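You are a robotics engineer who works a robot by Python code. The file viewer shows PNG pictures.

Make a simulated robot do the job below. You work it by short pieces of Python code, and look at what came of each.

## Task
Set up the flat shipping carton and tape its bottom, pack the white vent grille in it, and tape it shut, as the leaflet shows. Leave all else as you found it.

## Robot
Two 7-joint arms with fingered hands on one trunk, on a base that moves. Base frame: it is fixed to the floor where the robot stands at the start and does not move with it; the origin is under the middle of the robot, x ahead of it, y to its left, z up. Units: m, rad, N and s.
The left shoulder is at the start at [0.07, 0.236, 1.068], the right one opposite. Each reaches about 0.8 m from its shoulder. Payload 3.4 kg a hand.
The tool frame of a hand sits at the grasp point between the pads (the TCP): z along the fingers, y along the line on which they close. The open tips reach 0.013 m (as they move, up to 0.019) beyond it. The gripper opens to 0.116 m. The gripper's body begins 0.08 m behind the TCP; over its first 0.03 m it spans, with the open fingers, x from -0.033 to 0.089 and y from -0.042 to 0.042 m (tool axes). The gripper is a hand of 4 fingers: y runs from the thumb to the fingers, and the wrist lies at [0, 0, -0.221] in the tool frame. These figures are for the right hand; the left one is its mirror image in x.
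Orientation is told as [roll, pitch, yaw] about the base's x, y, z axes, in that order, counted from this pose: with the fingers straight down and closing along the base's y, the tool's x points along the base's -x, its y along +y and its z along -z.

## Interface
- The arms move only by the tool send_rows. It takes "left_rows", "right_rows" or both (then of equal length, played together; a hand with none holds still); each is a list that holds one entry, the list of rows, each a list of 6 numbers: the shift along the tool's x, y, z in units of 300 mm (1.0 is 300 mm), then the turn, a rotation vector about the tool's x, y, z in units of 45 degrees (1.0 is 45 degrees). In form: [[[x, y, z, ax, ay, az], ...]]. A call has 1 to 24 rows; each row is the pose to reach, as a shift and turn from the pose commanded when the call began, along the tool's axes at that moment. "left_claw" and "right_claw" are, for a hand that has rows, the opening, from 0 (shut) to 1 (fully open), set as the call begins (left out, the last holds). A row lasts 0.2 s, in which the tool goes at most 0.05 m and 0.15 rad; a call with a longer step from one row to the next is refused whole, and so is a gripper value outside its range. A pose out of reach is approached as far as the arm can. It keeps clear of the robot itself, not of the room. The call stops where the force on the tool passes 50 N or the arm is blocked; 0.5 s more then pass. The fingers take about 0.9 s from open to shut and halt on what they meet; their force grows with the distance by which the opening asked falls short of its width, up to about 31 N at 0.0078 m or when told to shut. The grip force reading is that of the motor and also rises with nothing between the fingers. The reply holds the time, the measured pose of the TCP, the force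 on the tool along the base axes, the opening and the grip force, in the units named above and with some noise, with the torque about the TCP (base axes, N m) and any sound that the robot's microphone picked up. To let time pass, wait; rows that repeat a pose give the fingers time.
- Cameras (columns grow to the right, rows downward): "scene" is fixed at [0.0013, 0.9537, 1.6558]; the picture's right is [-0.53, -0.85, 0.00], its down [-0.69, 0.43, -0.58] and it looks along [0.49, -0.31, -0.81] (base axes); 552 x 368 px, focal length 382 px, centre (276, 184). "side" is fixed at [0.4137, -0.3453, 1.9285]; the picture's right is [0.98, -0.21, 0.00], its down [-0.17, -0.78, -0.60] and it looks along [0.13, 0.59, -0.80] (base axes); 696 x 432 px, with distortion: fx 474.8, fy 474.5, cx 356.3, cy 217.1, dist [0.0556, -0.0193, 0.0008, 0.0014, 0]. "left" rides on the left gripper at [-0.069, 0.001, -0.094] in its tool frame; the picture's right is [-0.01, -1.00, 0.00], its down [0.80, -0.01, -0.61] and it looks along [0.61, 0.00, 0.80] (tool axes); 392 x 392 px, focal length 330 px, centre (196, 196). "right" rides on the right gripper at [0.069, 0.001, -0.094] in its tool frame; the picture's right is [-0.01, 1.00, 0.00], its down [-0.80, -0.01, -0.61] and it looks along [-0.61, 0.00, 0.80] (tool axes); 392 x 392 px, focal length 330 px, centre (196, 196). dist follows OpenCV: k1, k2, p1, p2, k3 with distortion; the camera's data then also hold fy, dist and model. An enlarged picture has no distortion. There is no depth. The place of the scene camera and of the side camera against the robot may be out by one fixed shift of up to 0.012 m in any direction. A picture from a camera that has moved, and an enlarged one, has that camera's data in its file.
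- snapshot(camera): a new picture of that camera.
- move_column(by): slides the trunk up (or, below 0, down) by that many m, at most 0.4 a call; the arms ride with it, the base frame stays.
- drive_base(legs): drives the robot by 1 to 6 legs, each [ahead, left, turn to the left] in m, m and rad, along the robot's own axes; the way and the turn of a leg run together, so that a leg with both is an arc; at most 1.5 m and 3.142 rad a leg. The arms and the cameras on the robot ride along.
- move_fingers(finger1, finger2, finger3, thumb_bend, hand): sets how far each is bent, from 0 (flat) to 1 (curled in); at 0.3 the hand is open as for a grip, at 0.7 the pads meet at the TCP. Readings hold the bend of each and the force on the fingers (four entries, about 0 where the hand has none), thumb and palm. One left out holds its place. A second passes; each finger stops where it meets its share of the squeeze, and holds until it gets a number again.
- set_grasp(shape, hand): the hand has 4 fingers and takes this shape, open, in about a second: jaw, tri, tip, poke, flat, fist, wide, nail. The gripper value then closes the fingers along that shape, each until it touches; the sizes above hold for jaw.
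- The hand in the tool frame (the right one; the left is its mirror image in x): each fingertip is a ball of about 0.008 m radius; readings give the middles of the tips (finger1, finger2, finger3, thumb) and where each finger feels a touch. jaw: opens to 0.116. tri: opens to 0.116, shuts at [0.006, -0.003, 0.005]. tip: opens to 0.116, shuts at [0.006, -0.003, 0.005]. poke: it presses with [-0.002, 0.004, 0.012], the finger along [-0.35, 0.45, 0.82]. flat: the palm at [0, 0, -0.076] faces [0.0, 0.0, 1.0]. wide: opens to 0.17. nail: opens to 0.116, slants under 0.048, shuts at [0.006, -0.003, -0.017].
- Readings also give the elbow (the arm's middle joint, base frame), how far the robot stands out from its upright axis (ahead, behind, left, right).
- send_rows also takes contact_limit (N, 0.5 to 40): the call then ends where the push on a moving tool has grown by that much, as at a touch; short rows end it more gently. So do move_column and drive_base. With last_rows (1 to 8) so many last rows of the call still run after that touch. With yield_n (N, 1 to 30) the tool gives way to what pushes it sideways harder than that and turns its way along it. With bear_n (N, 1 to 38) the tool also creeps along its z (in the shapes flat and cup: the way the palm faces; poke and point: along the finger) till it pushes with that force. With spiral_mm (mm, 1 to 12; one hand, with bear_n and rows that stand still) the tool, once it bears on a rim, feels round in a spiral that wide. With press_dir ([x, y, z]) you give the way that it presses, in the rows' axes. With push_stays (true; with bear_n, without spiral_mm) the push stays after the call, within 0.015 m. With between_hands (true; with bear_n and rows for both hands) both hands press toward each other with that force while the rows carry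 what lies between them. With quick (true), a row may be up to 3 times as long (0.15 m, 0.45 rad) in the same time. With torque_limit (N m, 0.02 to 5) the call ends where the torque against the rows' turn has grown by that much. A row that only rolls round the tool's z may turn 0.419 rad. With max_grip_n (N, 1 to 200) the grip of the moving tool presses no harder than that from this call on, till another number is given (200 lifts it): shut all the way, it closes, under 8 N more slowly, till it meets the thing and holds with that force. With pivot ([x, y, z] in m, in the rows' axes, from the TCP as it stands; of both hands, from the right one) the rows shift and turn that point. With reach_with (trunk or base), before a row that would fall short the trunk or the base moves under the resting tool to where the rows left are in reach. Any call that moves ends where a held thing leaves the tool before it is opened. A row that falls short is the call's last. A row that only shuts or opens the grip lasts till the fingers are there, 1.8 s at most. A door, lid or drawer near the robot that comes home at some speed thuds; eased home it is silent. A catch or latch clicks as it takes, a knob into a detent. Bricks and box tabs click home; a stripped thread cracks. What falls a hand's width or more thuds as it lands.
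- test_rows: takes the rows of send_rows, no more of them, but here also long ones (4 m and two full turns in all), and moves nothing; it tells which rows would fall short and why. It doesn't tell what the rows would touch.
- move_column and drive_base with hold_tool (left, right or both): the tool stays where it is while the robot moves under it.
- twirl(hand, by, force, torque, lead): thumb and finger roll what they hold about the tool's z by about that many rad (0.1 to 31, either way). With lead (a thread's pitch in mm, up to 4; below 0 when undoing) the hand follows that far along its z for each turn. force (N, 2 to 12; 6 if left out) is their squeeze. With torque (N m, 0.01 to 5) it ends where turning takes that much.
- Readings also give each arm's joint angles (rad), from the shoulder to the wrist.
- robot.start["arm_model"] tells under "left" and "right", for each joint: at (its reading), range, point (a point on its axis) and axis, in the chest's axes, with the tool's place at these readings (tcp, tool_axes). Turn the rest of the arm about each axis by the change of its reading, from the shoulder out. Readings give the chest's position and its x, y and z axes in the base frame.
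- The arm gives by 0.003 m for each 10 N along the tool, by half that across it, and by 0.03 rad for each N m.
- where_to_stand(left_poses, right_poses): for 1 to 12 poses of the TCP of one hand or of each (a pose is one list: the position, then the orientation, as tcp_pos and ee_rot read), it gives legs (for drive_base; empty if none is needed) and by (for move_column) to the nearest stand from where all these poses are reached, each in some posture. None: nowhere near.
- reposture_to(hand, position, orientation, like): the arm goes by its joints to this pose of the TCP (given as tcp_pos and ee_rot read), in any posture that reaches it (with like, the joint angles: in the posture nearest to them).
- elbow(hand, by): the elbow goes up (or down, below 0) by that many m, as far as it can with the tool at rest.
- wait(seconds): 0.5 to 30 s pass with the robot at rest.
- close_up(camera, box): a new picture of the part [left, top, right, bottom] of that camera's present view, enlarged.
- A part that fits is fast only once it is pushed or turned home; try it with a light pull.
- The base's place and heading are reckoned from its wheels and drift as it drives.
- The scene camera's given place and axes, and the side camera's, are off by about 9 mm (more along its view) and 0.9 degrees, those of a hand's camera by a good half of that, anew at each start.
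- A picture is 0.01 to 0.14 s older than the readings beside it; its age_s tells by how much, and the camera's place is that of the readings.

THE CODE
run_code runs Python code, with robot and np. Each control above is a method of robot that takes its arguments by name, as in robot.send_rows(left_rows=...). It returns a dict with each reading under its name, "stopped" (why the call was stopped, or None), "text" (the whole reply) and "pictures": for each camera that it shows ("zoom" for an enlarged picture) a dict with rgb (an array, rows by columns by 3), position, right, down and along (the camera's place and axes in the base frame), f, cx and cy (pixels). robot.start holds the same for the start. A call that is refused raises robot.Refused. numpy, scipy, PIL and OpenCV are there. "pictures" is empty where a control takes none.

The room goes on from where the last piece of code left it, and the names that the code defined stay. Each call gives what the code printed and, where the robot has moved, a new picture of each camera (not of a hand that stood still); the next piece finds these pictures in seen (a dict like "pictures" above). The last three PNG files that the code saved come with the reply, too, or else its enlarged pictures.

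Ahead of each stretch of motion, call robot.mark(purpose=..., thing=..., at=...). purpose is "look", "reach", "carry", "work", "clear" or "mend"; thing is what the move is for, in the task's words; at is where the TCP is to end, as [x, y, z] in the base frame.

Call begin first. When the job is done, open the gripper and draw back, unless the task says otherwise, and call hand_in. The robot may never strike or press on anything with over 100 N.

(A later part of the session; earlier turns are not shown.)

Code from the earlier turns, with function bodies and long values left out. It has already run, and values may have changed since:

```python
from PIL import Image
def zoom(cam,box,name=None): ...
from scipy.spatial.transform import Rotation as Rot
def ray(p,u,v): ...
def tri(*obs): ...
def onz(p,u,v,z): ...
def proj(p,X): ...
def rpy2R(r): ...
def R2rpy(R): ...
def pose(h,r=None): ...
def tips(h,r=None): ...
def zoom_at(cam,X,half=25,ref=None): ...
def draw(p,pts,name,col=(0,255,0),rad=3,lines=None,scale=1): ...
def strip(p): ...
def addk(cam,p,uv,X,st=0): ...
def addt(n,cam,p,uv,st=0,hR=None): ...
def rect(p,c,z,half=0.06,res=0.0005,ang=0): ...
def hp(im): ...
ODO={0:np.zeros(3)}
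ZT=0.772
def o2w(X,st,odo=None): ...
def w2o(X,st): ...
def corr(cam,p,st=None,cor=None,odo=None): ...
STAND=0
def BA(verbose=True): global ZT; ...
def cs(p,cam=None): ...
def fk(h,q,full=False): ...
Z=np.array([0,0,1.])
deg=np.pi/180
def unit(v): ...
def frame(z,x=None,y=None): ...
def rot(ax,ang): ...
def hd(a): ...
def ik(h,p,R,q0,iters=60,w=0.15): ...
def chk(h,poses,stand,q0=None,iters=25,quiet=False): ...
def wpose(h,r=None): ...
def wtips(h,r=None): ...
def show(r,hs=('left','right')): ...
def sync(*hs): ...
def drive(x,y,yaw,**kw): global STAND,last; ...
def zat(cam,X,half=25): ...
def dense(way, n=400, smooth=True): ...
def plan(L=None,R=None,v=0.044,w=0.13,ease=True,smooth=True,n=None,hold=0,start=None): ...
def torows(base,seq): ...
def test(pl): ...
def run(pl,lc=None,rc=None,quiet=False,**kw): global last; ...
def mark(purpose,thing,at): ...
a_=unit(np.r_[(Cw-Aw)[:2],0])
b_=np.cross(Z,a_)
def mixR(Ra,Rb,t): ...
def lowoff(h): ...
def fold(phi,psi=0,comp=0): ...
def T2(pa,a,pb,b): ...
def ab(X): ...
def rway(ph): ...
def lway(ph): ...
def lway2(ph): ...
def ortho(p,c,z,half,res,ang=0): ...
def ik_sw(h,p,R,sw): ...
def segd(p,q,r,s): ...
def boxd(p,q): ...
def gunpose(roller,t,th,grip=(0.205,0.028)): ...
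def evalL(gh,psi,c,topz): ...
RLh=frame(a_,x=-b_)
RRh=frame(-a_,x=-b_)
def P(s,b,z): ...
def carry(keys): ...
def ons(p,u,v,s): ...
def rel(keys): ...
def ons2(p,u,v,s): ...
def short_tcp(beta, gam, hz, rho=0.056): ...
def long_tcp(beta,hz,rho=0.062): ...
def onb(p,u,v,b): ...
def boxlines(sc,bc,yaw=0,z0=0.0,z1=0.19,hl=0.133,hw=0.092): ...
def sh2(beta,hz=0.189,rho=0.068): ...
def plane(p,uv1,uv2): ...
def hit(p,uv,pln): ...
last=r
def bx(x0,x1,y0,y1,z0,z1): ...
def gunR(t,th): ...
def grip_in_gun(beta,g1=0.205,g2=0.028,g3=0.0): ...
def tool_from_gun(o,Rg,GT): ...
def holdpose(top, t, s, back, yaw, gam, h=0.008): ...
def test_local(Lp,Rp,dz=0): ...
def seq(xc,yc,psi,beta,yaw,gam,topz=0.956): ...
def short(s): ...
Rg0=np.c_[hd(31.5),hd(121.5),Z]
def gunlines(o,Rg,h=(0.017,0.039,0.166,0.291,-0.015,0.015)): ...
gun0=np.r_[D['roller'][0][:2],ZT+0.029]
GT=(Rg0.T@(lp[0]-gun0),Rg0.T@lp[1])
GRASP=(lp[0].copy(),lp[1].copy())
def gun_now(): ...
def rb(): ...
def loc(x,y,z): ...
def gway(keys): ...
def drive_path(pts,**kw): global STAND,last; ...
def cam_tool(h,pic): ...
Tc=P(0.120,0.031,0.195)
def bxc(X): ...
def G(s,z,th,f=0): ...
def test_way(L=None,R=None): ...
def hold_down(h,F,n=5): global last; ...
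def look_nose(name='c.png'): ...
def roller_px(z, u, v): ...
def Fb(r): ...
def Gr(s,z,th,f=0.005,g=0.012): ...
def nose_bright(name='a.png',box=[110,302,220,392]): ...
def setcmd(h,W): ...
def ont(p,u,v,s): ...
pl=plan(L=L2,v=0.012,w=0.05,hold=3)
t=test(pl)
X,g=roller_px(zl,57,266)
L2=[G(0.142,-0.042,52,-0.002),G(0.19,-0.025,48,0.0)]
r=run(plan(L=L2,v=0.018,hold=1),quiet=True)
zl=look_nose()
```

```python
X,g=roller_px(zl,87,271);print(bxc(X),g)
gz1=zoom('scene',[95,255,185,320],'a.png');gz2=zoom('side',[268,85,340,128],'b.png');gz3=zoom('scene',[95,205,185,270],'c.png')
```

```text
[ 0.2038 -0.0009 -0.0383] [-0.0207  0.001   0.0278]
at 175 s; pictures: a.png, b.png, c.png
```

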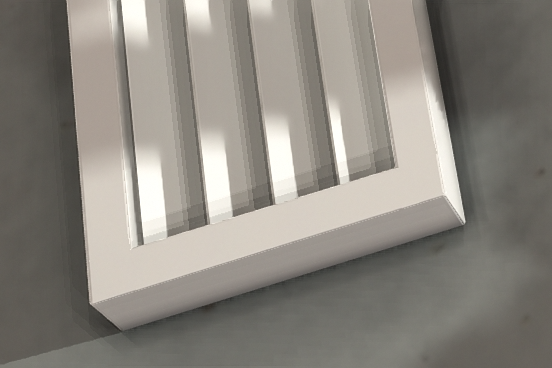

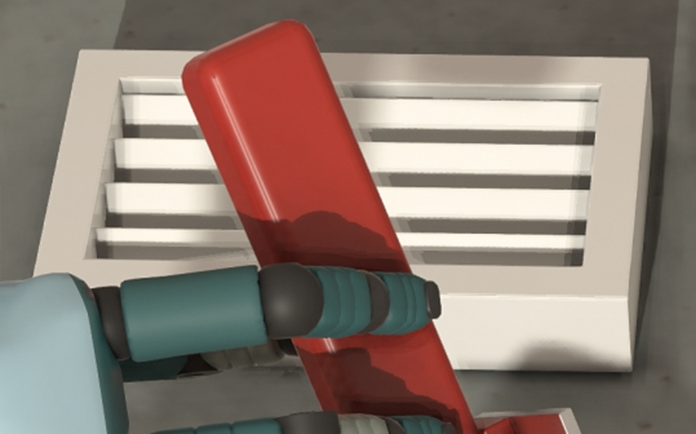

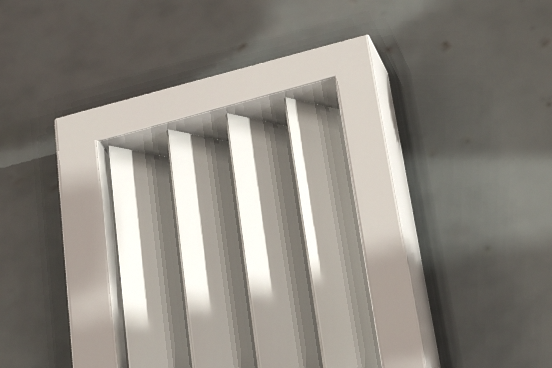

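```python
import inspect
print(GRASP,GT,gun0,Rg0)
print(ODO,STAND)
for c in ('scene','side'):
    r=robot.snapshot(camera=c);Image.fromarray(r['pictures'][c]['rgb']).save(c+'.png')
show(last)
```

```text
(array([0.8224, 0.56  , 0.7907]), array([[ 0.499 , -0.8515,  0.1609],
       [-0.8093, -0.5243, -0.2648],
       [ 0.3098,  0.0019, -0.9508]])) (array([0.0283, 0.2025, 0.0022]), array([[ 0.0026, -1.    , -0.0011],
       [-0.9508, -0.0022, -0.3098],
       [ 0.3098,  0.0019, -0.9508]])) [0.9041 0.3726 0.7885] [[ 0.8526 -0.5225  0.    ]
 [ 0.5225  0.8526  0.    ]
 [ 0.      0.      1.    ]]
{0: array([0., 0., 0.]), 1: array([-0.0011,  0.0003, -0.0037]), 2: array([-0.0024,  0.0013, -0.0033]), 3: array([-0.0025,  0.0032, -0.0037])} 3
t 174.5 stopped: None
  l p [0.4839 0.5757 1.0982] F [-0.8, 0.0, -4.1] T [0.24, 0.13, 0.01] gap 0.0205 ff [27.2, 32.9, 28.8, 0.1, 28.7, 0.0] q [ 1.06  1.65 -0.84  1.91 -1.61  0.42 -0.66]
  r p [0.5315 0.2992 0.9786] F [0.3, -1.0, 13.9] T [0.05, 0.01, -0.05] gap 0.1042 ff [0.0, 5.8, 7.3, 0.0, 0.1, 0.1] q [ 1.04 -0.23 -1.24  1.61 -0.24 -1.77  2.76]
at 175 s; pictures: scene.png, side.png
```

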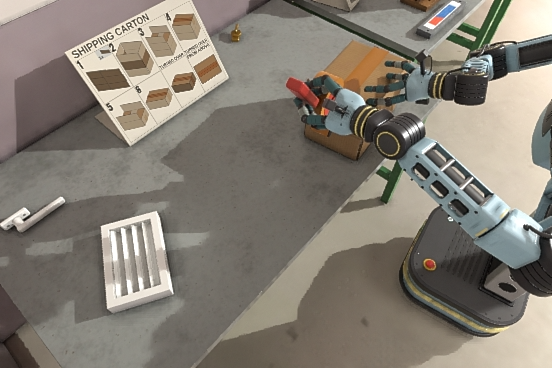

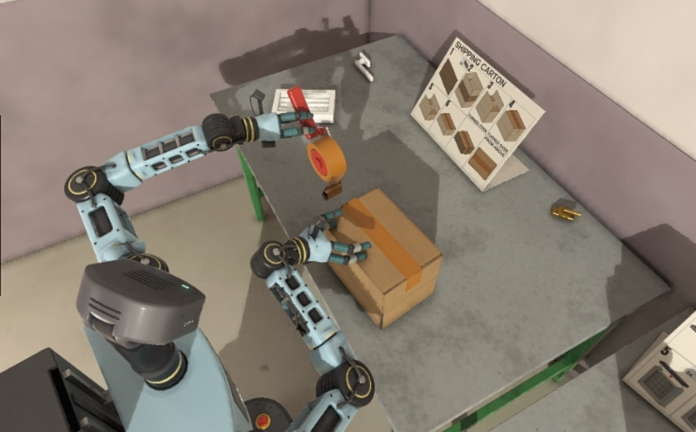

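```python
zoom('scene',[55,0,235,150],'z1.png');zoom('side',[400,25,560,200],'z2.png');zoom('side',[300,150,460,340],'z3.png')
```

```text
at 175 s; pictures: z1.png, z2.png, z3.png
```

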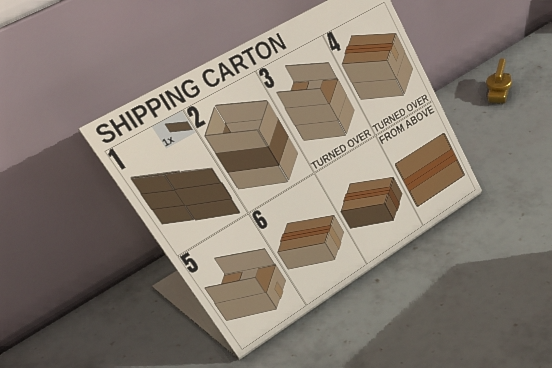

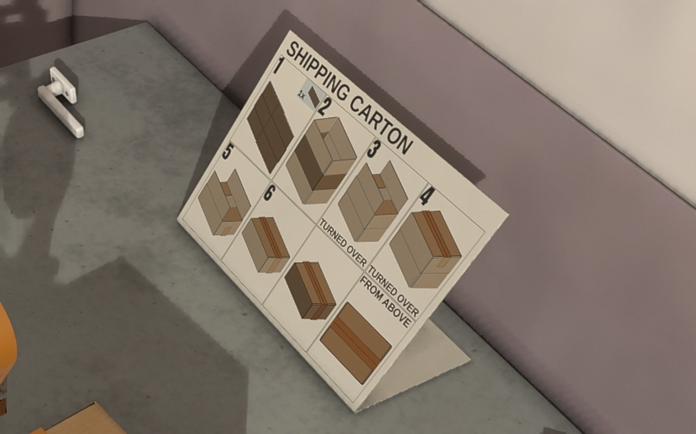

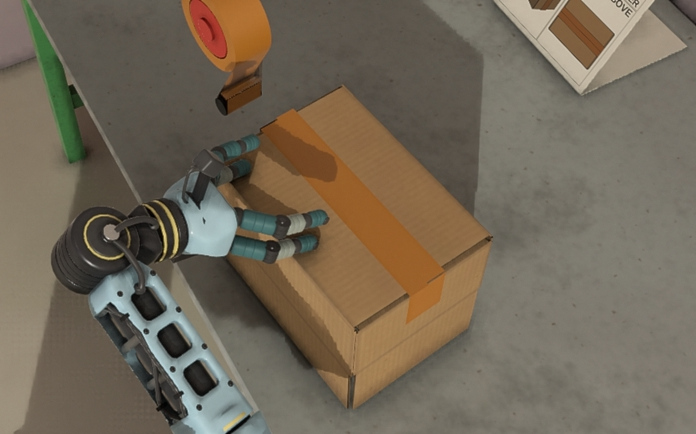

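```python
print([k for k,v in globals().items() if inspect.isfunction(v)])
am=robot.start['arm_model']
for h in('left','right'):
    print(h,[ (np.round(j['range'],2)) for j in am[h]['joints']] if 'joints' in am[h] else am[h])
print(last['text'])
print(RLh,RRh,ab(Tc),ab(rb()[0]))
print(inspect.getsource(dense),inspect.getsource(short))
```

```text
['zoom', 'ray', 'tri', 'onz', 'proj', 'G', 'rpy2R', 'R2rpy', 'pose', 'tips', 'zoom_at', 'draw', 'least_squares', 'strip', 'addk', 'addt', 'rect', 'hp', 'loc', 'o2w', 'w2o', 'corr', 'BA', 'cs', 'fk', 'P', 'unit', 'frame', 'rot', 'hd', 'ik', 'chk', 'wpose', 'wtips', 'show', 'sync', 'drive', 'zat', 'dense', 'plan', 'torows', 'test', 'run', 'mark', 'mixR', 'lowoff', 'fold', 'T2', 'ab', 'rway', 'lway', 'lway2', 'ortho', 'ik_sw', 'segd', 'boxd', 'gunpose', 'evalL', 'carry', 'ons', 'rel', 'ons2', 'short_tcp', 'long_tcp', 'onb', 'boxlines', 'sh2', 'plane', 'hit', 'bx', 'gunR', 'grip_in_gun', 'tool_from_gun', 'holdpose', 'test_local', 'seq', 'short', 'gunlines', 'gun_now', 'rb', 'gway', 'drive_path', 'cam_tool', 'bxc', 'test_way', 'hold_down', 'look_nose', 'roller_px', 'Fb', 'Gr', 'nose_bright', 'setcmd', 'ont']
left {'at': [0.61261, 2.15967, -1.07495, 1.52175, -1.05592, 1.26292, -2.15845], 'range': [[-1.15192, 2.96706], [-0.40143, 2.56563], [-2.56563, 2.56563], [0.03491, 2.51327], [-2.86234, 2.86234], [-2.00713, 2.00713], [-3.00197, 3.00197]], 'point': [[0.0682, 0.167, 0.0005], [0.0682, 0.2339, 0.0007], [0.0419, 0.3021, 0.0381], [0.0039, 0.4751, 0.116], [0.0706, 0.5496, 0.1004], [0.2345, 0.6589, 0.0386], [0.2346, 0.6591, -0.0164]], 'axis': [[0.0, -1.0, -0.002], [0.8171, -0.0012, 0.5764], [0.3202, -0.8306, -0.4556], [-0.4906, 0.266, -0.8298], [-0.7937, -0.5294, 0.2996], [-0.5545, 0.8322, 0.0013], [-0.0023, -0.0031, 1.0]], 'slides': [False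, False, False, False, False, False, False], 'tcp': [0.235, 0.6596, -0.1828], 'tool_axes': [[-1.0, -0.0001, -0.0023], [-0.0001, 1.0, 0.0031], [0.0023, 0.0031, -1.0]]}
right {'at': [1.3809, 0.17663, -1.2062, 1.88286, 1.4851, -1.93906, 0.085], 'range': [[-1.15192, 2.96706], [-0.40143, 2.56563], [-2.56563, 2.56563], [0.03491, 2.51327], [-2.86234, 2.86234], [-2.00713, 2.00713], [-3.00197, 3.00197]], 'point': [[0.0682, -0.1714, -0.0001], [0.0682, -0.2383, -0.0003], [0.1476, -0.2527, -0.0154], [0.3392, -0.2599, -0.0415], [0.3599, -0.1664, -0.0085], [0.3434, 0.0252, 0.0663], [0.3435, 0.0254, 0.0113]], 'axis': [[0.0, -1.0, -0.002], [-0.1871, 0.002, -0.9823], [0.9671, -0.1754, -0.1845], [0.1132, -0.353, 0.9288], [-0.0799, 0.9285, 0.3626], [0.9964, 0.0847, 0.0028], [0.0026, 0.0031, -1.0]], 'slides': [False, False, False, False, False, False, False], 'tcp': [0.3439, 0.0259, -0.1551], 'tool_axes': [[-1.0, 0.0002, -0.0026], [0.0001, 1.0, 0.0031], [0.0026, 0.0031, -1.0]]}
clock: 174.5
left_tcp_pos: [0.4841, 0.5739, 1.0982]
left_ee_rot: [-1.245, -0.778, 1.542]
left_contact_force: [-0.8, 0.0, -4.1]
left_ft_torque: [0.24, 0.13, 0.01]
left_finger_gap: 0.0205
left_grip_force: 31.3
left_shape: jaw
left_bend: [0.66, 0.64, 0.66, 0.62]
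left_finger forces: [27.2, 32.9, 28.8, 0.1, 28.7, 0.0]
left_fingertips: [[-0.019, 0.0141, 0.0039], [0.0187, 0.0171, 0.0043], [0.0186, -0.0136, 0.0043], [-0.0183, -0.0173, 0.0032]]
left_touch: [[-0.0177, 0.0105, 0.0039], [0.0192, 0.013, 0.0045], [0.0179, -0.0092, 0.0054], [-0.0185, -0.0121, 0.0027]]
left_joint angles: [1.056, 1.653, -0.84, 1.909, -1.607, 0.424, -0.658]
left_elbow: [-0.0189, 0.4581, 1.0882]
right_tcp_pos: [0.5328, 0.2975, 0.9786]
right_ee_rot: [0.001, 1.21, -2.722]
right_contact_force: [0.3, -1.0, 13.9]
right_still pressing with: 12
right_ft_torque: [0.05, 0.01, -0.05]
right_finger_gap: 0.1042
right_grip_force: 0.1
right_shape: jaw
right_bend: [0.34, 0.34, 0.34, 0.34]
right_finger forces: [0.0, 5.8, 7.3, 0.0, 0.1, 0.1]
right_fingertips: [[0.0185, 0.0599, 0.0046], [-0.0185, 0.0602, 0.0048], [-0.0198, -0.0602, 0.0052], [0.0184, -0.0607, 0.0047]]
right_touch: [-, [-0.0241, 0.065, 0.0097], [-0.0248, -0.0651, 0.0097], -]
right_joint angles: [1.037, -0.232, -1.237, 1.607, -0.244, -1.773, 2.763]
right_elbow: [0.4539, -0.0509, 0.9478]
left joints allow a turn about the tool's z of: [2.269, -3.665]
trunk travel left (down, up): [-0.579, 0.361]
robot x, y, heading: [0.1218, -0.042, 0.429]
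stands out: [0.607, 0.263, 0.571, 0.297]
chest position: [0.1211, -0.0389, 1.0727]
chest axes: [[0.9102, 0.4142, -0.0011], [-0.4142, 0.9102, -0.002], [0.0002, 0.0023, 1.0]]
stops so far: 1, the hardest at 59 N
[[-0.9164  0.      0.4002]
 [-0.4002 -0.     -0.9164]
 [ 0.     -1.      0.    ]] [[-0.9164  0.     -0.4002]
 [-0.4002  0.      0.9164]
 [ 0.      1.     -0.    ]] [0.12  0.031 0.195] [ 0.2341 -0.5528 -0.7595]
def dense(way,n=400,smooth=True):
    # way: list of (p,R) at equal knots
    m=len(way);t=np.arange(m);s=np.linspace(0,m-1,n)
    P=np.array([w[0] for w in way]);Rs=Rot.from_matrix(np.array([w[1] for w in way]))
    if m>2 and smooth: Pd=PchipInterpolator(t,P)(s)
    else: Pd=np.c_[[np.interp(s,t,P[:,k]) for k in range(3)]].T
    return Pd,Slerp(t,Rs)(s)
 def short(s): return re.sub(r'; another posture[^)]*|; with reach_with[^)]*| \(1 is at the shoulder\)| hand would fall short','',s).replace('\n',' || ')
at 175 s; pictures: none, as the robot has not moved
```

```python
X_,Y_=np.array([1.,0,0]),np.array([0,1.,0])
TILT=6*deg
def fliphands(ax,phi,half=0.1335,out=0.0,fw=X_,lf=Y_):
    # ax: middle of the contact line; phi: turn (top goes forward); returns left,right TCP poses
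    Rf=rot(lf,phi*deg);res=[]
    for sg in(1,-1):
        z=-sg*lf*np.cos(TILT)+Z*np.sin(TILT);R=frame(z,x=-fw);up=unit(Z-z*(z@Z))
        p=sg*lf*(half+0.008+out)+0.011*up-0.005*z
        res.append((ax+Rf@p,Rf@R))
    return res
def tolocal(W):
    o,R=rb();return (R.T@(W[0]-o),R.T@W[1])
def toworld(W):
    o,R=rb();return (o+R@W[0],R@W[1])
xF=0.431
keys=[(0.111,0),(0.15,10),(0.175,45),(0.165,90),(0.155,135),(0.12,172),(0.08,180)]
FL=[fliphands(np.array([xF,0,ZT+z]),ph) for z,ph in keys]
pre=fliphands(np.array([xF,0,ZT+0.111]),0,out=0.045)
pR,RR_=tolocal(wpose('right'));pL,RL_=tolocal(wpose('left'))
print('right now',pR,RR_[:,2],'left',pL,RL_[:,2])
mid1=(pR+np.array([-0.02,-0.015,0.04]),RR_)
mid2=(np.array([0.45,-0.12,1.02]),mixR(RR_,pre[1][1],0.4))
mid3=(np.array([xF,-0.19,0.94]),mixR(RR_,pre[1][1],0.8))
Rway=[mid1,mid2,mid3,pre[1]]
print(test_local(None,Rway+[f[1] for f in FL]))
# own model
def follow(h,ways,q=None,n=6,cz=1.0727,show_=True):
    q=np.array(last[h+'_joint angles'] if q is None else q);cur=fk(h,q);out=[]
    for p,R in ways:
        p=p-np.array([0,0,cz])
        for t in np.linspace(0,1,n+1)[1:]:
            q,e,Pj=ik(h,cur[0]+(p-cur[0])*t,mixR(cur[1],R,t),q,12,w=0.05)
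        cur=(p,R);out.append(q.copy())
        if show_: print(h[0],'err %.3f'%e,q.round(2),'elb',(Pj[3]+[0,0,cz]).round(2))
    return out
follow('right',Rway+[f[1] for f in FL]);
o,Rb=rb();Rlay=Rb.T@GRASP[1]
lay=(np.array([0.60,0.335,0.7907]),Rlay)
Lway=[(np.array([0.58,0.38,1.0]),mixR(RL_,Rlay,0.55)),(lay[0]+0.07*Z,Rlay),lay,(lay[0]+0.08*Z,Rlay),(np.array([0.5,0.28,0.92]),mixR(Rlay,pre[0][1],0.6)),pre[0]]
print(test_local(Lway+[f[0] for f in FL],None))
follow('left',Lway+[f[0] for f in FL]);
```

```text
right now [0.515  0.1378 0.9786] [ 0.9356 -0.0098 -0.353 ] left [0.5857 0.4094 1.0982] [ 0.9491 -0.2172 -0.228 ]
right hand would fall short: row 2, 3, 9, 10, 11 (row 2: joint 4 at its end (1 is at the shoulder); short by 0.087 m and 0.314 rad; another posture of the arm reaches the last pose; with reach_with the robot looks for a place from which the rows are in reach)
r err 0.000 [ 0.94 -0.3  -1.11  1.7  -0.39 -1.84  2.57] elb [ 0.28 -0.13  0.93]
r err 0.062 [ 0.38  1.34 -0.79  2.51 -0.68 -0.69  2.81] elb [ 0.12 -0.5   1.  ]
r err 0.374 [ 0.72  1.44 -1.26  1.93 -2.73 -0.97  3.  ] elb [ 0.12 -0.51  1.03]
r err 0.303 [ 1.94  0.97 -2.57  1.63 -2.44 -1.43  3.  ] elb [ 0.23 -0.46  1.11]
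r err 0.273 [ 1.93  0.87 -2.57  1.71 -2.33 -1.35  3.  ] elb [ 0.25 -0.44  1.12]
r err 0.364 [ 2.13  0.97 -2.57  1.87 -2.33 -1.28  3.  ] elb [ 0.22 -0.46  1.14]
r err 0.595 [ 2.39  1.23 -2.57  2.12 -2.37 -1.04  3.  ] elb [ 0.16 -0.49  1.13]
r err 0.887 [ 1.78  1.66 -1.88  2.35 -2.86 -0.26  3.  ] elb [ 0.07 -0.51  1.06]
r err 0.002 [ 1.82  1.19 -2.34  1.8  -2.86 -0.98  0.17] elb [ 0.19 -0.48  1.08]
r err 0.000 [ 1.77  1.09 -2.42  1.7  -2.83 -1.05  0.71] elb [ 0.21 -0.47  1.08]
r err 0.000 [ 1.63  1.02 -2.38  1.6  -2.8  -1.1   0.76] elb [ 0.23 -0.46  1.06]
left hand would fall short: row 12 (row 12: joint 4 at its end (1 is at the shoulder); short by 0.024 m and 3.648 rad; another posture of the arm reaches the last pose; with reach_with the robot looks for a place from which the rows are in reach)
l err 0.000 [ 1.22  1.19 -0.81  1.65 -1.79  1.41  0.04] elb [0.19 0.48 1.05]
l err 0.000 [ 1.33  0.71 -1.04  0.84 -1.65  1.66  0.22] elb [0.29 0.39 1.04]
l err 0.000 [ 1.25  0.69 -1.13  0.79 -1.59  1.51  0.16] elb [0.29 0.39 1.01]
l err 0.000 [ 1.41  0.73 -1.19  0.84 -1.53  1.63  0.23] elb [0.29 0.4  1.05]
l err 0.000 [ 0.72  1.39 -0.82  1.62 -0.54  1.06 -0.93] elb [0.13 0.5  1.03]
l err 0.000 [ 0.45  1.1  -0.78  1.52 -0.23  1.33 -1.9 ] elb [0.15 0.47 0.96]
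l err 0.000 [ 0.44  1.04 -0.79  1.6  -0.28  1.2  -1.87] elb [0.15 0.46 0.94]
l err 0.000 [ 0.48  1.12 -0.78  1.71 -0.23  1.14 -1.64] elb [0.15 0.47 0.96]
l err 0.000 [ 0.58  1.22 -0.86  1.79 -0.15  1.04 -1.03] elb [0.15 0.48 0.99]
l err 0.000 [ 0.69  1.26 -1.02  1.8  -0.15  0.98 -0.28] elb [0.15 0.49 1.  ]
l err 0.000 [ 0.82  1.26 -1.16  1.79 -0.19  0.98  0.52] elb [0.15 0.49 1.01]
l err 0.000 [ 0.87  1.21 -1.28  1.69 -0.22  1.05  1.1 ] elb [0.17 0.48 1.  ]
l err 0.000 [ 0.82  1.14 -1.31  1.59 -0.22  1.09  1.15] elb [0.18 0.47 0.98]
at 175 s; pictures: scene, side
```

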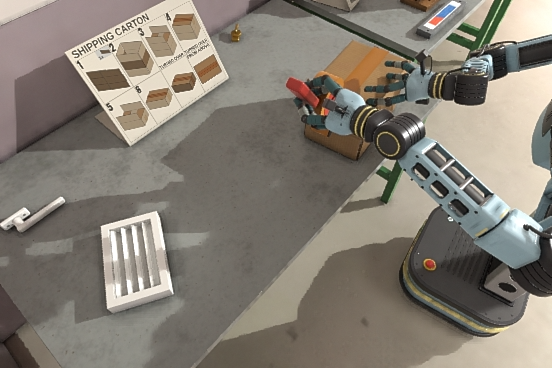

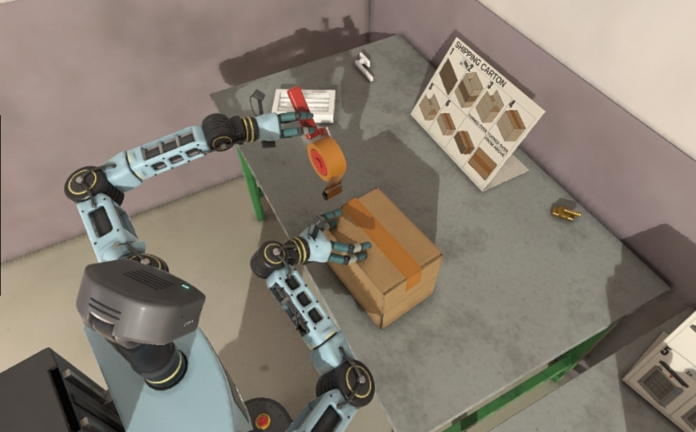

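```python
def torows(base,seq):
    p0,R0_=base;out=[];prev=np.zeros(3)
    for p,Rm in seq:
        v=Rot.from_matrix(R0_.T@Rm).as_rotvec();a=np.linalg.norm(v)
        if a>1e-6:
            v2=v*(a-2*np.pi)/a
            if np.linalg.norm(v2-prev)<np.linalg.norm(v-prev): v=v2
        prev=v;out.append([float(x) for x in np.r_[R0_.T@(p-p0)/0.3,v/(np.pi/4)]])
    return out
def fliphands(ax,phi,half=0.1335,out=0.0,fw=X_,lf=Y_,cams=(1,1)):
    # cams: +1 camera forward at the start, -1 toward the robot
    Rf=rot(lf,phi*deg);res=[]
    for sg,cm in zip((1,-1),cams):
        z=-sg*lf*np.cos(TILT)+Z*np.sin(TILT);R=frame(z,x=-sg*cm*fw);up=unit(Z-z*(z@Z))
        p=sg*lf*(half+0.008+out)+0.011*up-0.005*z
        res.append((ax+Rf@p,Rf@R))
    return res
rng=np.random.default_rng(0)
for h,i in(('left',0),('right',1)):
  for cm in(1,-1):
    p,R=fliphands(np.array([xF,0,ZT+0.111]),0,cams=(cm,cm))[i];sols=[]
    for k in range(14):
        q0=np.r_[0.5,1.1,-0.8,1.5,rng.uniform(-2.8,2.8),rng.uniform(-1.5,1.5),rng.uniform(-2.5,2.5)]
        q,e,Pj=ik(h,p-[0,0,1.0727],R,q0,60,w=0.05)
        if e<0.002 and not any(np.abs(q[4:]-s[4:]).max()<1 for s in sols): sols.append(q)
    for s in sols: print(h,'cam',cm,s.round(2))
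```

```text
left cam 1 [ 0.72  1.13 -1.17  1.6  -0.08  1.18 -2.02]
left cam 1 [ 0.16  0.71 -0.23  1.6   2.4  -1.37  1.58]
left cam -1 [ 0.18  0.78 -0.3   1.6   2.48 -1.33 -1.61]
left cam -1 [ 0.25  0.9  -0.47  1.6  -0.51  1.27  1.43]
left cam -1 [ 1.38  1.12 -2.01  1.6  -2.85 -1.21 -2.29]
right cam 1 [ 0.15  0.69 -0.21  1.61 -0.77  1.38 -1.54]
right cam 1 [ 0.17  0.75 -0.28  1.61  2.44 -1.34  1.56]
right cam 1 [ 1.41  1.12 -2.05  1.61 -2.83 -1.2   0.84]
right cam -1 [ 0.16  0.71 -0.24  1.61  2.4  -1.36 -1.56]
right cam -1 [ 0.52  1.07 -0.89  1.61 -0.23  1.18  1.23]
right cam -1 [ 1.39  1.12 -2.02  1.61 -2.84 -1.19 -2.29]
at 175 s; pictures: none, as the robot has not moved
```

```python
CZ=np.array([0,0,1.0727])
FL=[fliphands(np.array([xF,0,ZT+z]),-ph,cams=(-1,-1)) for z,ph in keys]
pre=fliphands(np.array([xF,0,ZT+0.111]),0,out=0.045,cams=(-1,-1))
qa=np.array(last['right_joint angles'])
qb,e,_=ik('right',pre[1][0]-CZ,pre[1][1],[0.45,1.0,-0.75,1.5,-0.3,1.25,1.3],60,w=0.02);print(qb.round(2),e)
for t in np.linspace(0,1,11):
    p,R,Pj,_=fk('right',qa+(qb-qa)*t,True);print(round(t,1),(p+CZ).round(3),R[:,2].round(2),R[:,0].round(2),'wrist',(Pj[5]+CZ).round(2))
```

```text
[ 0.41  1.09 -0.73  1.53 -0.27  1.32  1.27] 2.7030640299562194e-16
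0.0 [0.513 0.133 0.982] [ 0.94 -0.01 -0.35] [ 0.35 -0.01  0.94] wrist [0.31 0.13 1.06]
0.1 [0.563 0.127 0.963] [ 0.94  0.13 -0.31] [0.29 0.12 0.95] wrist [0.35 0.1  1.03]
0.2 [0.603 0.112 0.945] [ 0.94  0.26 -0.24] [0.18 0.23 0.96] wrist [0.4  0.05 1.  ]
0.3 [0.629 0.089 0.929] [ 0.91  0.39 -0.16] [0.03 0.33 0.94] wrist [0.43 0.   0.96]
0.4 [0.641 0.06  0.915] [ 0.86  0.51 -0.08] [-0.16  0.41  0.9 ] wrist [ 0.45 -0.05  0.93]
0.5 [0.638 0.026 0.903] [ 0.78  0.62 -0.  ] [-0.36  0.45  0.82] wrist [ 0.46 -0.11  0.9 ]
0.6 [ 0.621 -0.012  0.893] [0.68 0.73 0.06] [-0.55  0.46  0.69] wrist [ 0.47 -0.17  0.88]
0.7 [ 0.59  -0.053  0.885] [0.55 0.83 0.11] [-0.73  0.42  0.54] wrist [ 0.47 -0.24  0.86]
0.8 [ 0.546 -0.096  0.879] [0.39 0.91 0.13] [-0.88  0.33  0.36] wrist [ 0.46 -0.3   0.85]
0.9 [ 0.492 -0.142  0.878] [0.21 0.97 0.12] [-0.97  0.18  0.17] wrist [ 0.45 -0.36  0.85]
1.0 [ 0.431 -0.193  0.881] [0.   0.99 0.1 ] [-1.  0.  0.] wrist [ 0.43 -0.41  0.86]
at 175 s; pictures: none, as the robot has not moved
```

```python
def yp(yaw,pit,roll):
    z=hd(yaw)*np.cos(pit*deg)-Z*np.sin(pit*deg);R=frame(z,x=Z);return R@rot(Z,roll*deg)
print(yp(90,-6,90).round(2),pre[1][1].round(2))
FLp=[fliphands(np.array([xF,0,ZT+z]),ph,cams=(1,-1)) for z,ph in keys]
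for name,pits in (('below',(24,35,35,20)),('mid',(21,18,12,3)),('mid2',(21,12,6,0))):
  for rs in (1,-1):
    if not np.allclose(yp(90,-6,90*rs),pre[1][1],atol=0.02): continue
    way=[(np.array([0.51,0.125,1.015]),yp(4,pits[0],0)),(np.array([0.53,0.03,1.03]),yp(30,pits[1],10*rs)),(np.array([0.51,-0.08,1.01]),yp(55,pits[2],35*rs)),(np.array([0.46,-0.16,0.95]),yp(78,pits[3],65*rs)),pre[1]]
    print(name,'fwd flip :',test_local(None,way+[f[1] for f in FLp]))
    print(name,'back flip:',test_local(None,way+[f[1] for f in FL]))
    follow('right',way);
```

```text
[[ 1.    0.    0.  ]
 [-0.    0.1   0.99]
 [ 0.   -0.99  0.1 ]] [[-1.    0.    0.  ]
 [ 0.   -0.1   0.99]
 [ 0.    0.99  0.1 ]]
below fwd flip : every row is in reach
below back flip: right hand would fall short: row 10, 11, 12 (row 10: joint 6, 7 at its end (1 is at the shoulder); short by 0.012 m and 0.593 rad; another posture of the arm reaches the last pose; with reach_with the robot looks for a place from which the rows are in reach)
r err 0.000 [ 0.96 -0.26 -1.06  1.7  -0.27 -1.77  2.52] elb [ 0.29 -0.14  0.94]
r err 0.000 [ 0.94  0.11 -0.67  1.99  0.44 -1.67  1.87] elb [ 0.3  -0.25  0.93]
r err 0.000 [ 0.78  0.61 -0.4   2.07  1.22 -1.41  0.92] elb [ 0.25 -0.39  0.93]
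r err 0.000 [ 0.28  0.75 -0.02  1.94  1.87 -1.34 -0.44] elb [ 0.15 -0.42  0.89]
r err 0.000 [ 0.14  0.48  0.1   1.53  2.16 -1.66 -1.41] elb [ 0.13 -0.37  0.84]
mid fwd flip : every row is in reach
mid back flip: right hand would fall short: row 10, 11, 12 (row 10: joint 6, 7 at its end (1 is at the shoulder); short by 0.011 m and 0.593 rad; another posture of the arm reaches the last pose; with reach_with the robot looks for a place from which the rows are in reach)
r err 0.000 [ 0.94 -0.25 -1.09  1.72 -0.32 -1.74  2.54] elb [ 0.29 -0.15  0.93]
r err 0.000 [ 0.8   0.28 -0.77  2.16  0.25 -1.32  1.99] elb [ 0.27 -0.29  0.9 ]
r err 0.000 [ 0.68  1.05 -0.64  2.18  1.43 -0.53  0.83] elb [ 0.18 -0.47  0.97]
r err 0.000 [ 0.15  0.86 -0.1   1.87  2.27 -1.09 -0.8 ] elb [ 0.12 -0.44  0.9 ]
r err 0.000 [ 0.13  0.6  -0.01  1.53  2.27 -1.58 -1.47] elb [ 0.13 -0.39  0.85]
mid2 fwd flip : right hand would fall short: row 10, 11, 12 (row 10: joint 3, 7 at its end (1 is at the shoulder); short by 0.003 m and 0.209 rad; another posture of the arm reaches the last pose; with reach_with the robot looks for a place from which the rows are in reach)
mid2 back flip: every row is in reach
r err 0.000 [ 0.94 -0.25 -1.09  1.72 -0.32 -1.74  2.54] elb [ 0.29 -0.15  0.93]
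r err 0.000 [ 0.76  0.35 -0.82  2.19  0.16 -1.18  2.06] elb [ 0.27 -0.31  0.89]
r err 0.000 [ 1.05  1.21 -1.14  2.18  1.62 -0.16  0.73] elb [ 0.18 -0.49  1.02]
r err 0.000 [ 0.15  0.92 -0.16  1.86  2.41 -1.04 -0.91] elb [ 0.12 -0.45  0.91]
r err 0.000 [ 0.13  0.64 -0.05  1.53  2.31 -1.55 -1.5 ] elb [ 0.13 -0.4   0.86]
at 175 s; pictures: scene, side
```

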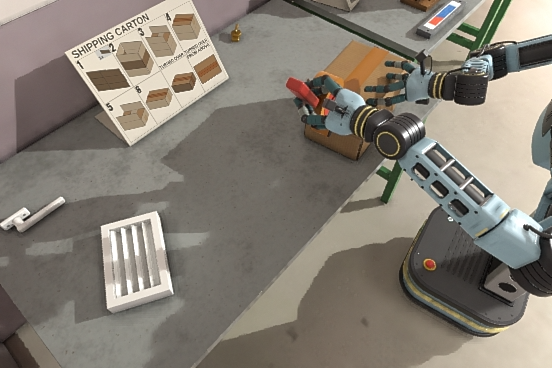

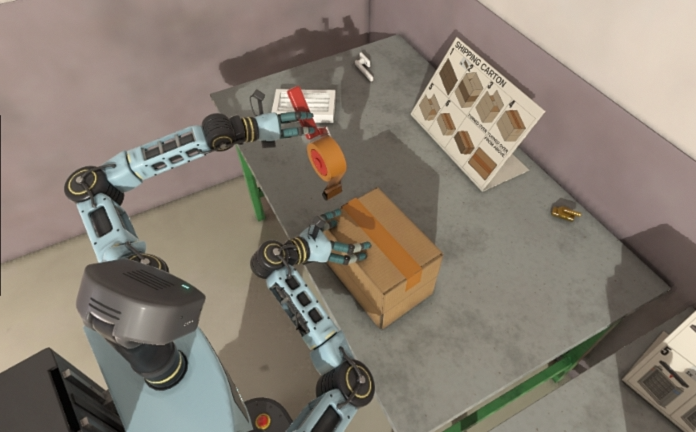

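```python
FL=FLp
pre=fliphands(np.array([xF,0,ZT+0.111]),0,out=0.045,cams=(1,-1))
park=(pre[1][0]+np.array([0,-0.02,0.025]),pre[1][1])
way=[(np.array([0.51,0.13,1.012]),yp(2,23,0)),(np.array([0.53,0.03,1.035]),yp(30,31,-8)),(np.array([0.51,-0.09,1.025]),yp(56,30,-32)),(np.array([0.46,-0.18,0.965]),yp(79,14,-65)),park]
W=[toworld(w) for w in way]
pl=plan(R=W);test(pl)
mark('clear','shipping carton',W[-1][0])
r=run(pl)
```

```text
rows 24 | every row is in reach
right fingertips at the last pose, as now bent (base frame): [[0.586, -0.067, 0.964], [0.62, -0.051, 0.963], [0.614, -0.04, 0.844], [0.58, -0.055, 0.844]]
t 180.5 stopped: None
  r p [ 0.5996 -0.0559  0.9032] F [0.0, -0.1, -0.6] T [0.01, 0.02, -0.01] gap 0.104 ff [0.1, 0.0, 0.0, 0.1, 0.0, 0.0] q [ 0.14  0.53  0.16  1.56  2.2  -1.68 -1.34]
at 180 s; pictures: scene, right, side
```

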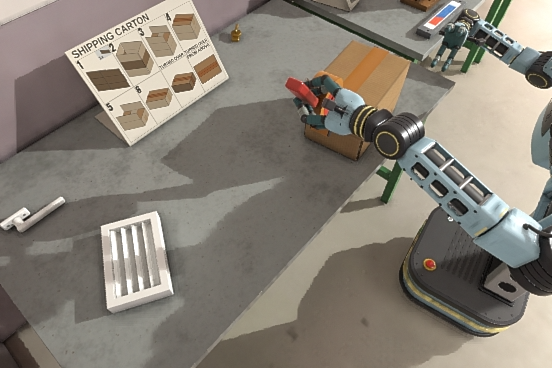

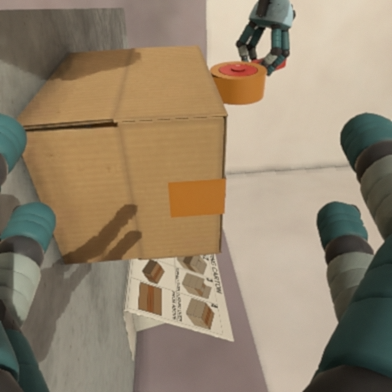

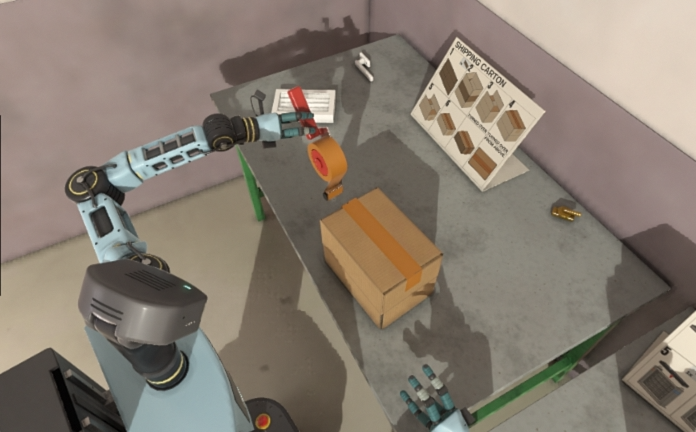

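```python
za=zoom('side',[300,170,460,340]);zb=zoom('scene',[290,30,430,170])
L=boxlines(0.120,0.031,0,0,0.191)
draw(cs(za),None,'z1.png',lines=L);draw(cs(zb),None,'z2.png',lines=L)
draw(corr('right',seen['right']),None,'z3.png',lines=L,scale=2)
print(last['right_elbow'],last['stands out'])
```

```text
[0.3967, -0.3307, 0.8444] [0.608, 0.263, 0.57, 0.475]
at 180 s; pictures: z1.png, z2.png, z3.png
```

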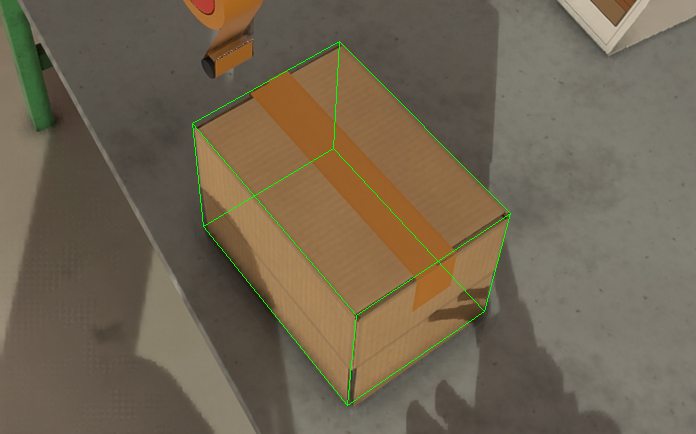

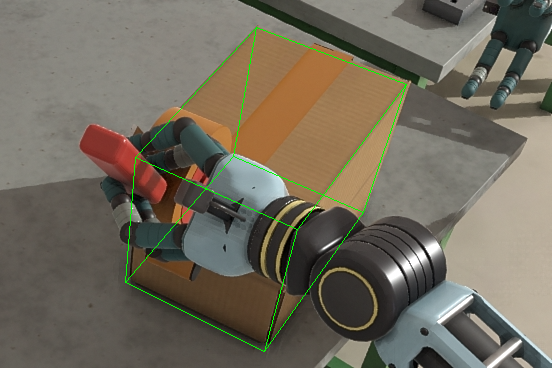

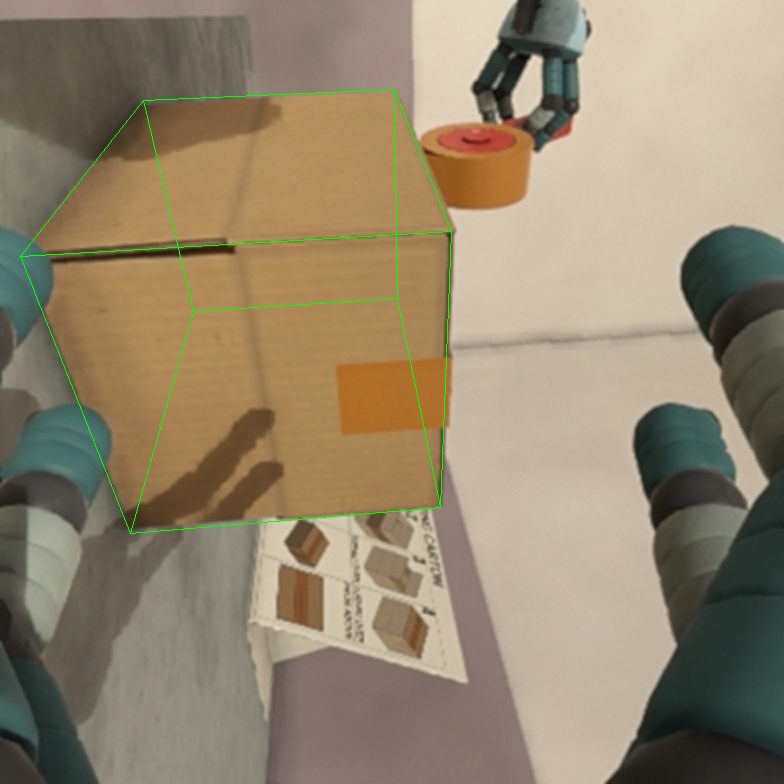

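```python
pr=corr('right',seen['right'])
for uv in((240/2,250/2),(283/2,515/2)):
    o,d=ray(pr,*uv);t=((P(0.2535,0,0)-o)@a_)/(d@a_);print(ab(o+t*d))
stF=P(0.120,-0.40,0)
gunspot=stF+0.60*b_-0.335*a_;gunspot[2]=0.7907
mark('carry','tape gun',gunspot)
r=drive(stF[0],stF[1],23.6)
print(ab(rb()[0]))
```

```text
[ 0.2535 -0.058   0.0952]
[0.2535 0.1177 0.0936]
t 182.4 stopped: None
  l p [0.5847 0.7413 1.0959] F [0.2, 0.1, -3.9] T [0.28, 0.12, -0.03] gap 0.0205 ff [28.1, 32.5, 28.7, 0.0, 29.2, 0.0] q [ 1.06  1.65 -0.84  1.91 -1.6   0.42 -0.66]
  r p [0.694  0.1088 0.9027] F [0.5, 0.4, 0.2] T [0.01, 0.0, -0.01] gap 0.104 ff [0.0, 0.0, 0.0, 0.0, 0.0, 0.0] q [ 0.14  0.53  0.16  1.56  2.2  -1.68 -1.34]
[0.2137, 0.1246, 0.421]
[ 0.1187 -0.4014 -0.7595]
at 182 s; pictures: scene, right, left, side
```

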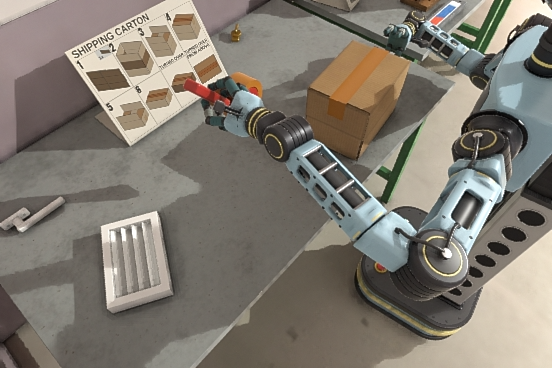

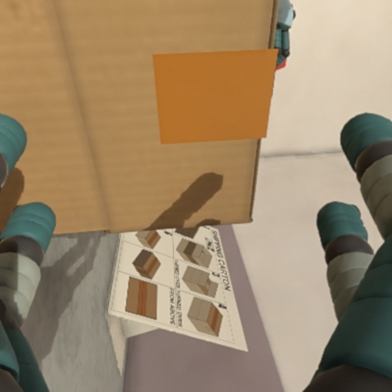

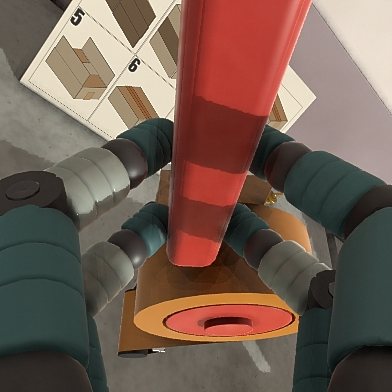

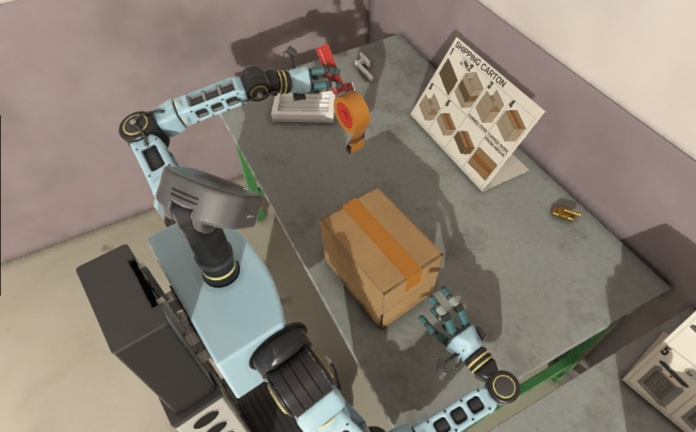

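```python
gunspot=P(-0.232,0.198,0);gunspot[2]=0.7907
p0,R0w=wpose('left')
Wl=[(p0*0.45+gunspot*0.55+0.02*Z,mixR(R0w,GRASP[1],0.72)),(gunspot+0.06*Z,GRASP[1]),(gunspot+0.018*Z,GRASP[1])]
pl=plan(L=Wl);test(pl)
for p,R in pl['left']:
    p=o2w(p,STAND);R=rot(Z,ODO[STAND][2])@R;Rg=R@GT[1].T;o=p-Rg@GT[0]
    pts=np.vstack([np.array(l) for l in gunlines(o,Rg)])
    print(ab(p).round(3),'roller',ab(o).round(3),'minz %.3f'%(pts[:,2].min()-ZT))
print(test_way(L=Wl+[(gunspot-0.005*Z,GRASP[1])]))
```

```text
rows 16 | every row is in reach
left fingertips at the last pose, as now bent (base frame): [[0.598, 0.694, 0.801], [0.614, 0.661, 0.813], [0.64, 0.678, 0.813], [0.624, 0.709, 0.802]]
[-0.292  0.186  0.327] roller [-0.172  0.183  0.162] minz 0.148
[-0.289  0.187  0.31 ] roller [-0.159  0.173  0.152] minz 0.137
[-0.285  0.188  0.294] roller [-0.147  0.166  0.145] minz 0.127
[-0.282  0.188  0.278] roller [-0.134  0.159  0.14 ] minz 0.120
[-0.278  0.189  0.263] roller [-0.121  0.155  0.136] minz 0.114
[-0.275  0.19   0.248] roller [-0.11   0.152  0.134] minz 0.110
[-0.271  0.19   0.234] roller [-0.098  0.15   0.133] minz 0.107
[-0.268  0.191  0.22 ] roller [-0.088  0.151  0.133] minz 0.106
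[-0.265  0.192  0.207] roller [-0.078  0.153  0.134] minz 0.106
[-0.262  0.192  0.195] roller [-0.069  0.157  0.135] minz 0.108
[-0.256  0.193  0.175] roller [-0.059  0.163  0.129] minz 0.102
[-0.247  0.195  0.146] roller [-0.046  0.172  0.114] minz 0.087
[-0.238  0.197  0.12 ] roller [-0.035  0.182  0.101] minz 0.074
[-0.233  0.198  0.099] roller [-0.029  0.193  0.092] minz 0.066
[-0.232  0.198  0.069] roller [-0.028  0.198  0.066] minz 0.042
[-0.232  0.198  0.049] roller [-0.028  0.198  0.047] minz 0.022
every row is in reach
at 182 s; pictures: scene, side
```

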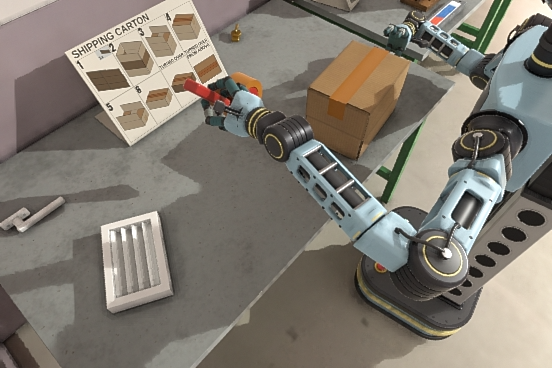

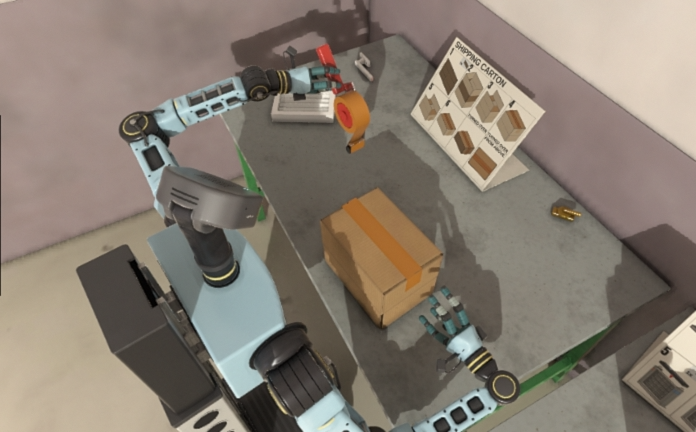

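```python
axC=P(0.120,0.031,0.111)
def fh(ax,phi,**k): return fliphands(ax,phi,fw=b_,lf=-a_,cams=(1,-1),**k)
preW=fh(axC,0,out=0.02)
pl=plan(L=Wl,R=[preW[1]])
mark('carry','tape gun',gunspot)
r=run(pl,rc=0.05)
pl=plan(L=[(gunspot-0.004*Z,GRASP[1])],v=0.005,ease=False)
r=run(pl,contact_limit=3.5)
```

```text
t 186.5 stopped: None
  l p [0.6211 0.6877 0.8093] F [0.3, -0.3, -4.2] T [0.26, 0.25, 0.0] gap 0.0199 ff [29.2, 28.8, 28.9, 0.0, 29.2, 0.0] q [ 1.2   0.72 -0.95  0.87 -1.71  1.6   0.2 ]
  r p [0.6757 0.1441 0.8817] F [0.3, -0.1, 0.6] T [0.01, 0.03, 0.02] gap 0.0062 ff [0.0, 0.1, 0.0, 0.0, 0.0, 0.0] q [ 0.1   0.45  0.1   1.6   2.13 -1.62 -1.39]
t 188.3 stopped: stopped in row 5 (left hand): the force on the tool changed by as much as was asked; the commanded pose now lies on the row's line, as far along as the tool got
  l p [0.6194 0.6874 0.7937] F [-0.1, 0.2, -1.7] T [0.03, 0.07, -0.06] gap 0.0202 ff [27.3, 31.7, 29.7, 0.0, 29.0, 0.0] q [ 1.18  0.71 -0.94  0.84 -1.7   1.57  0.16]
at 188 s; pictures: scene, right, left, side
```

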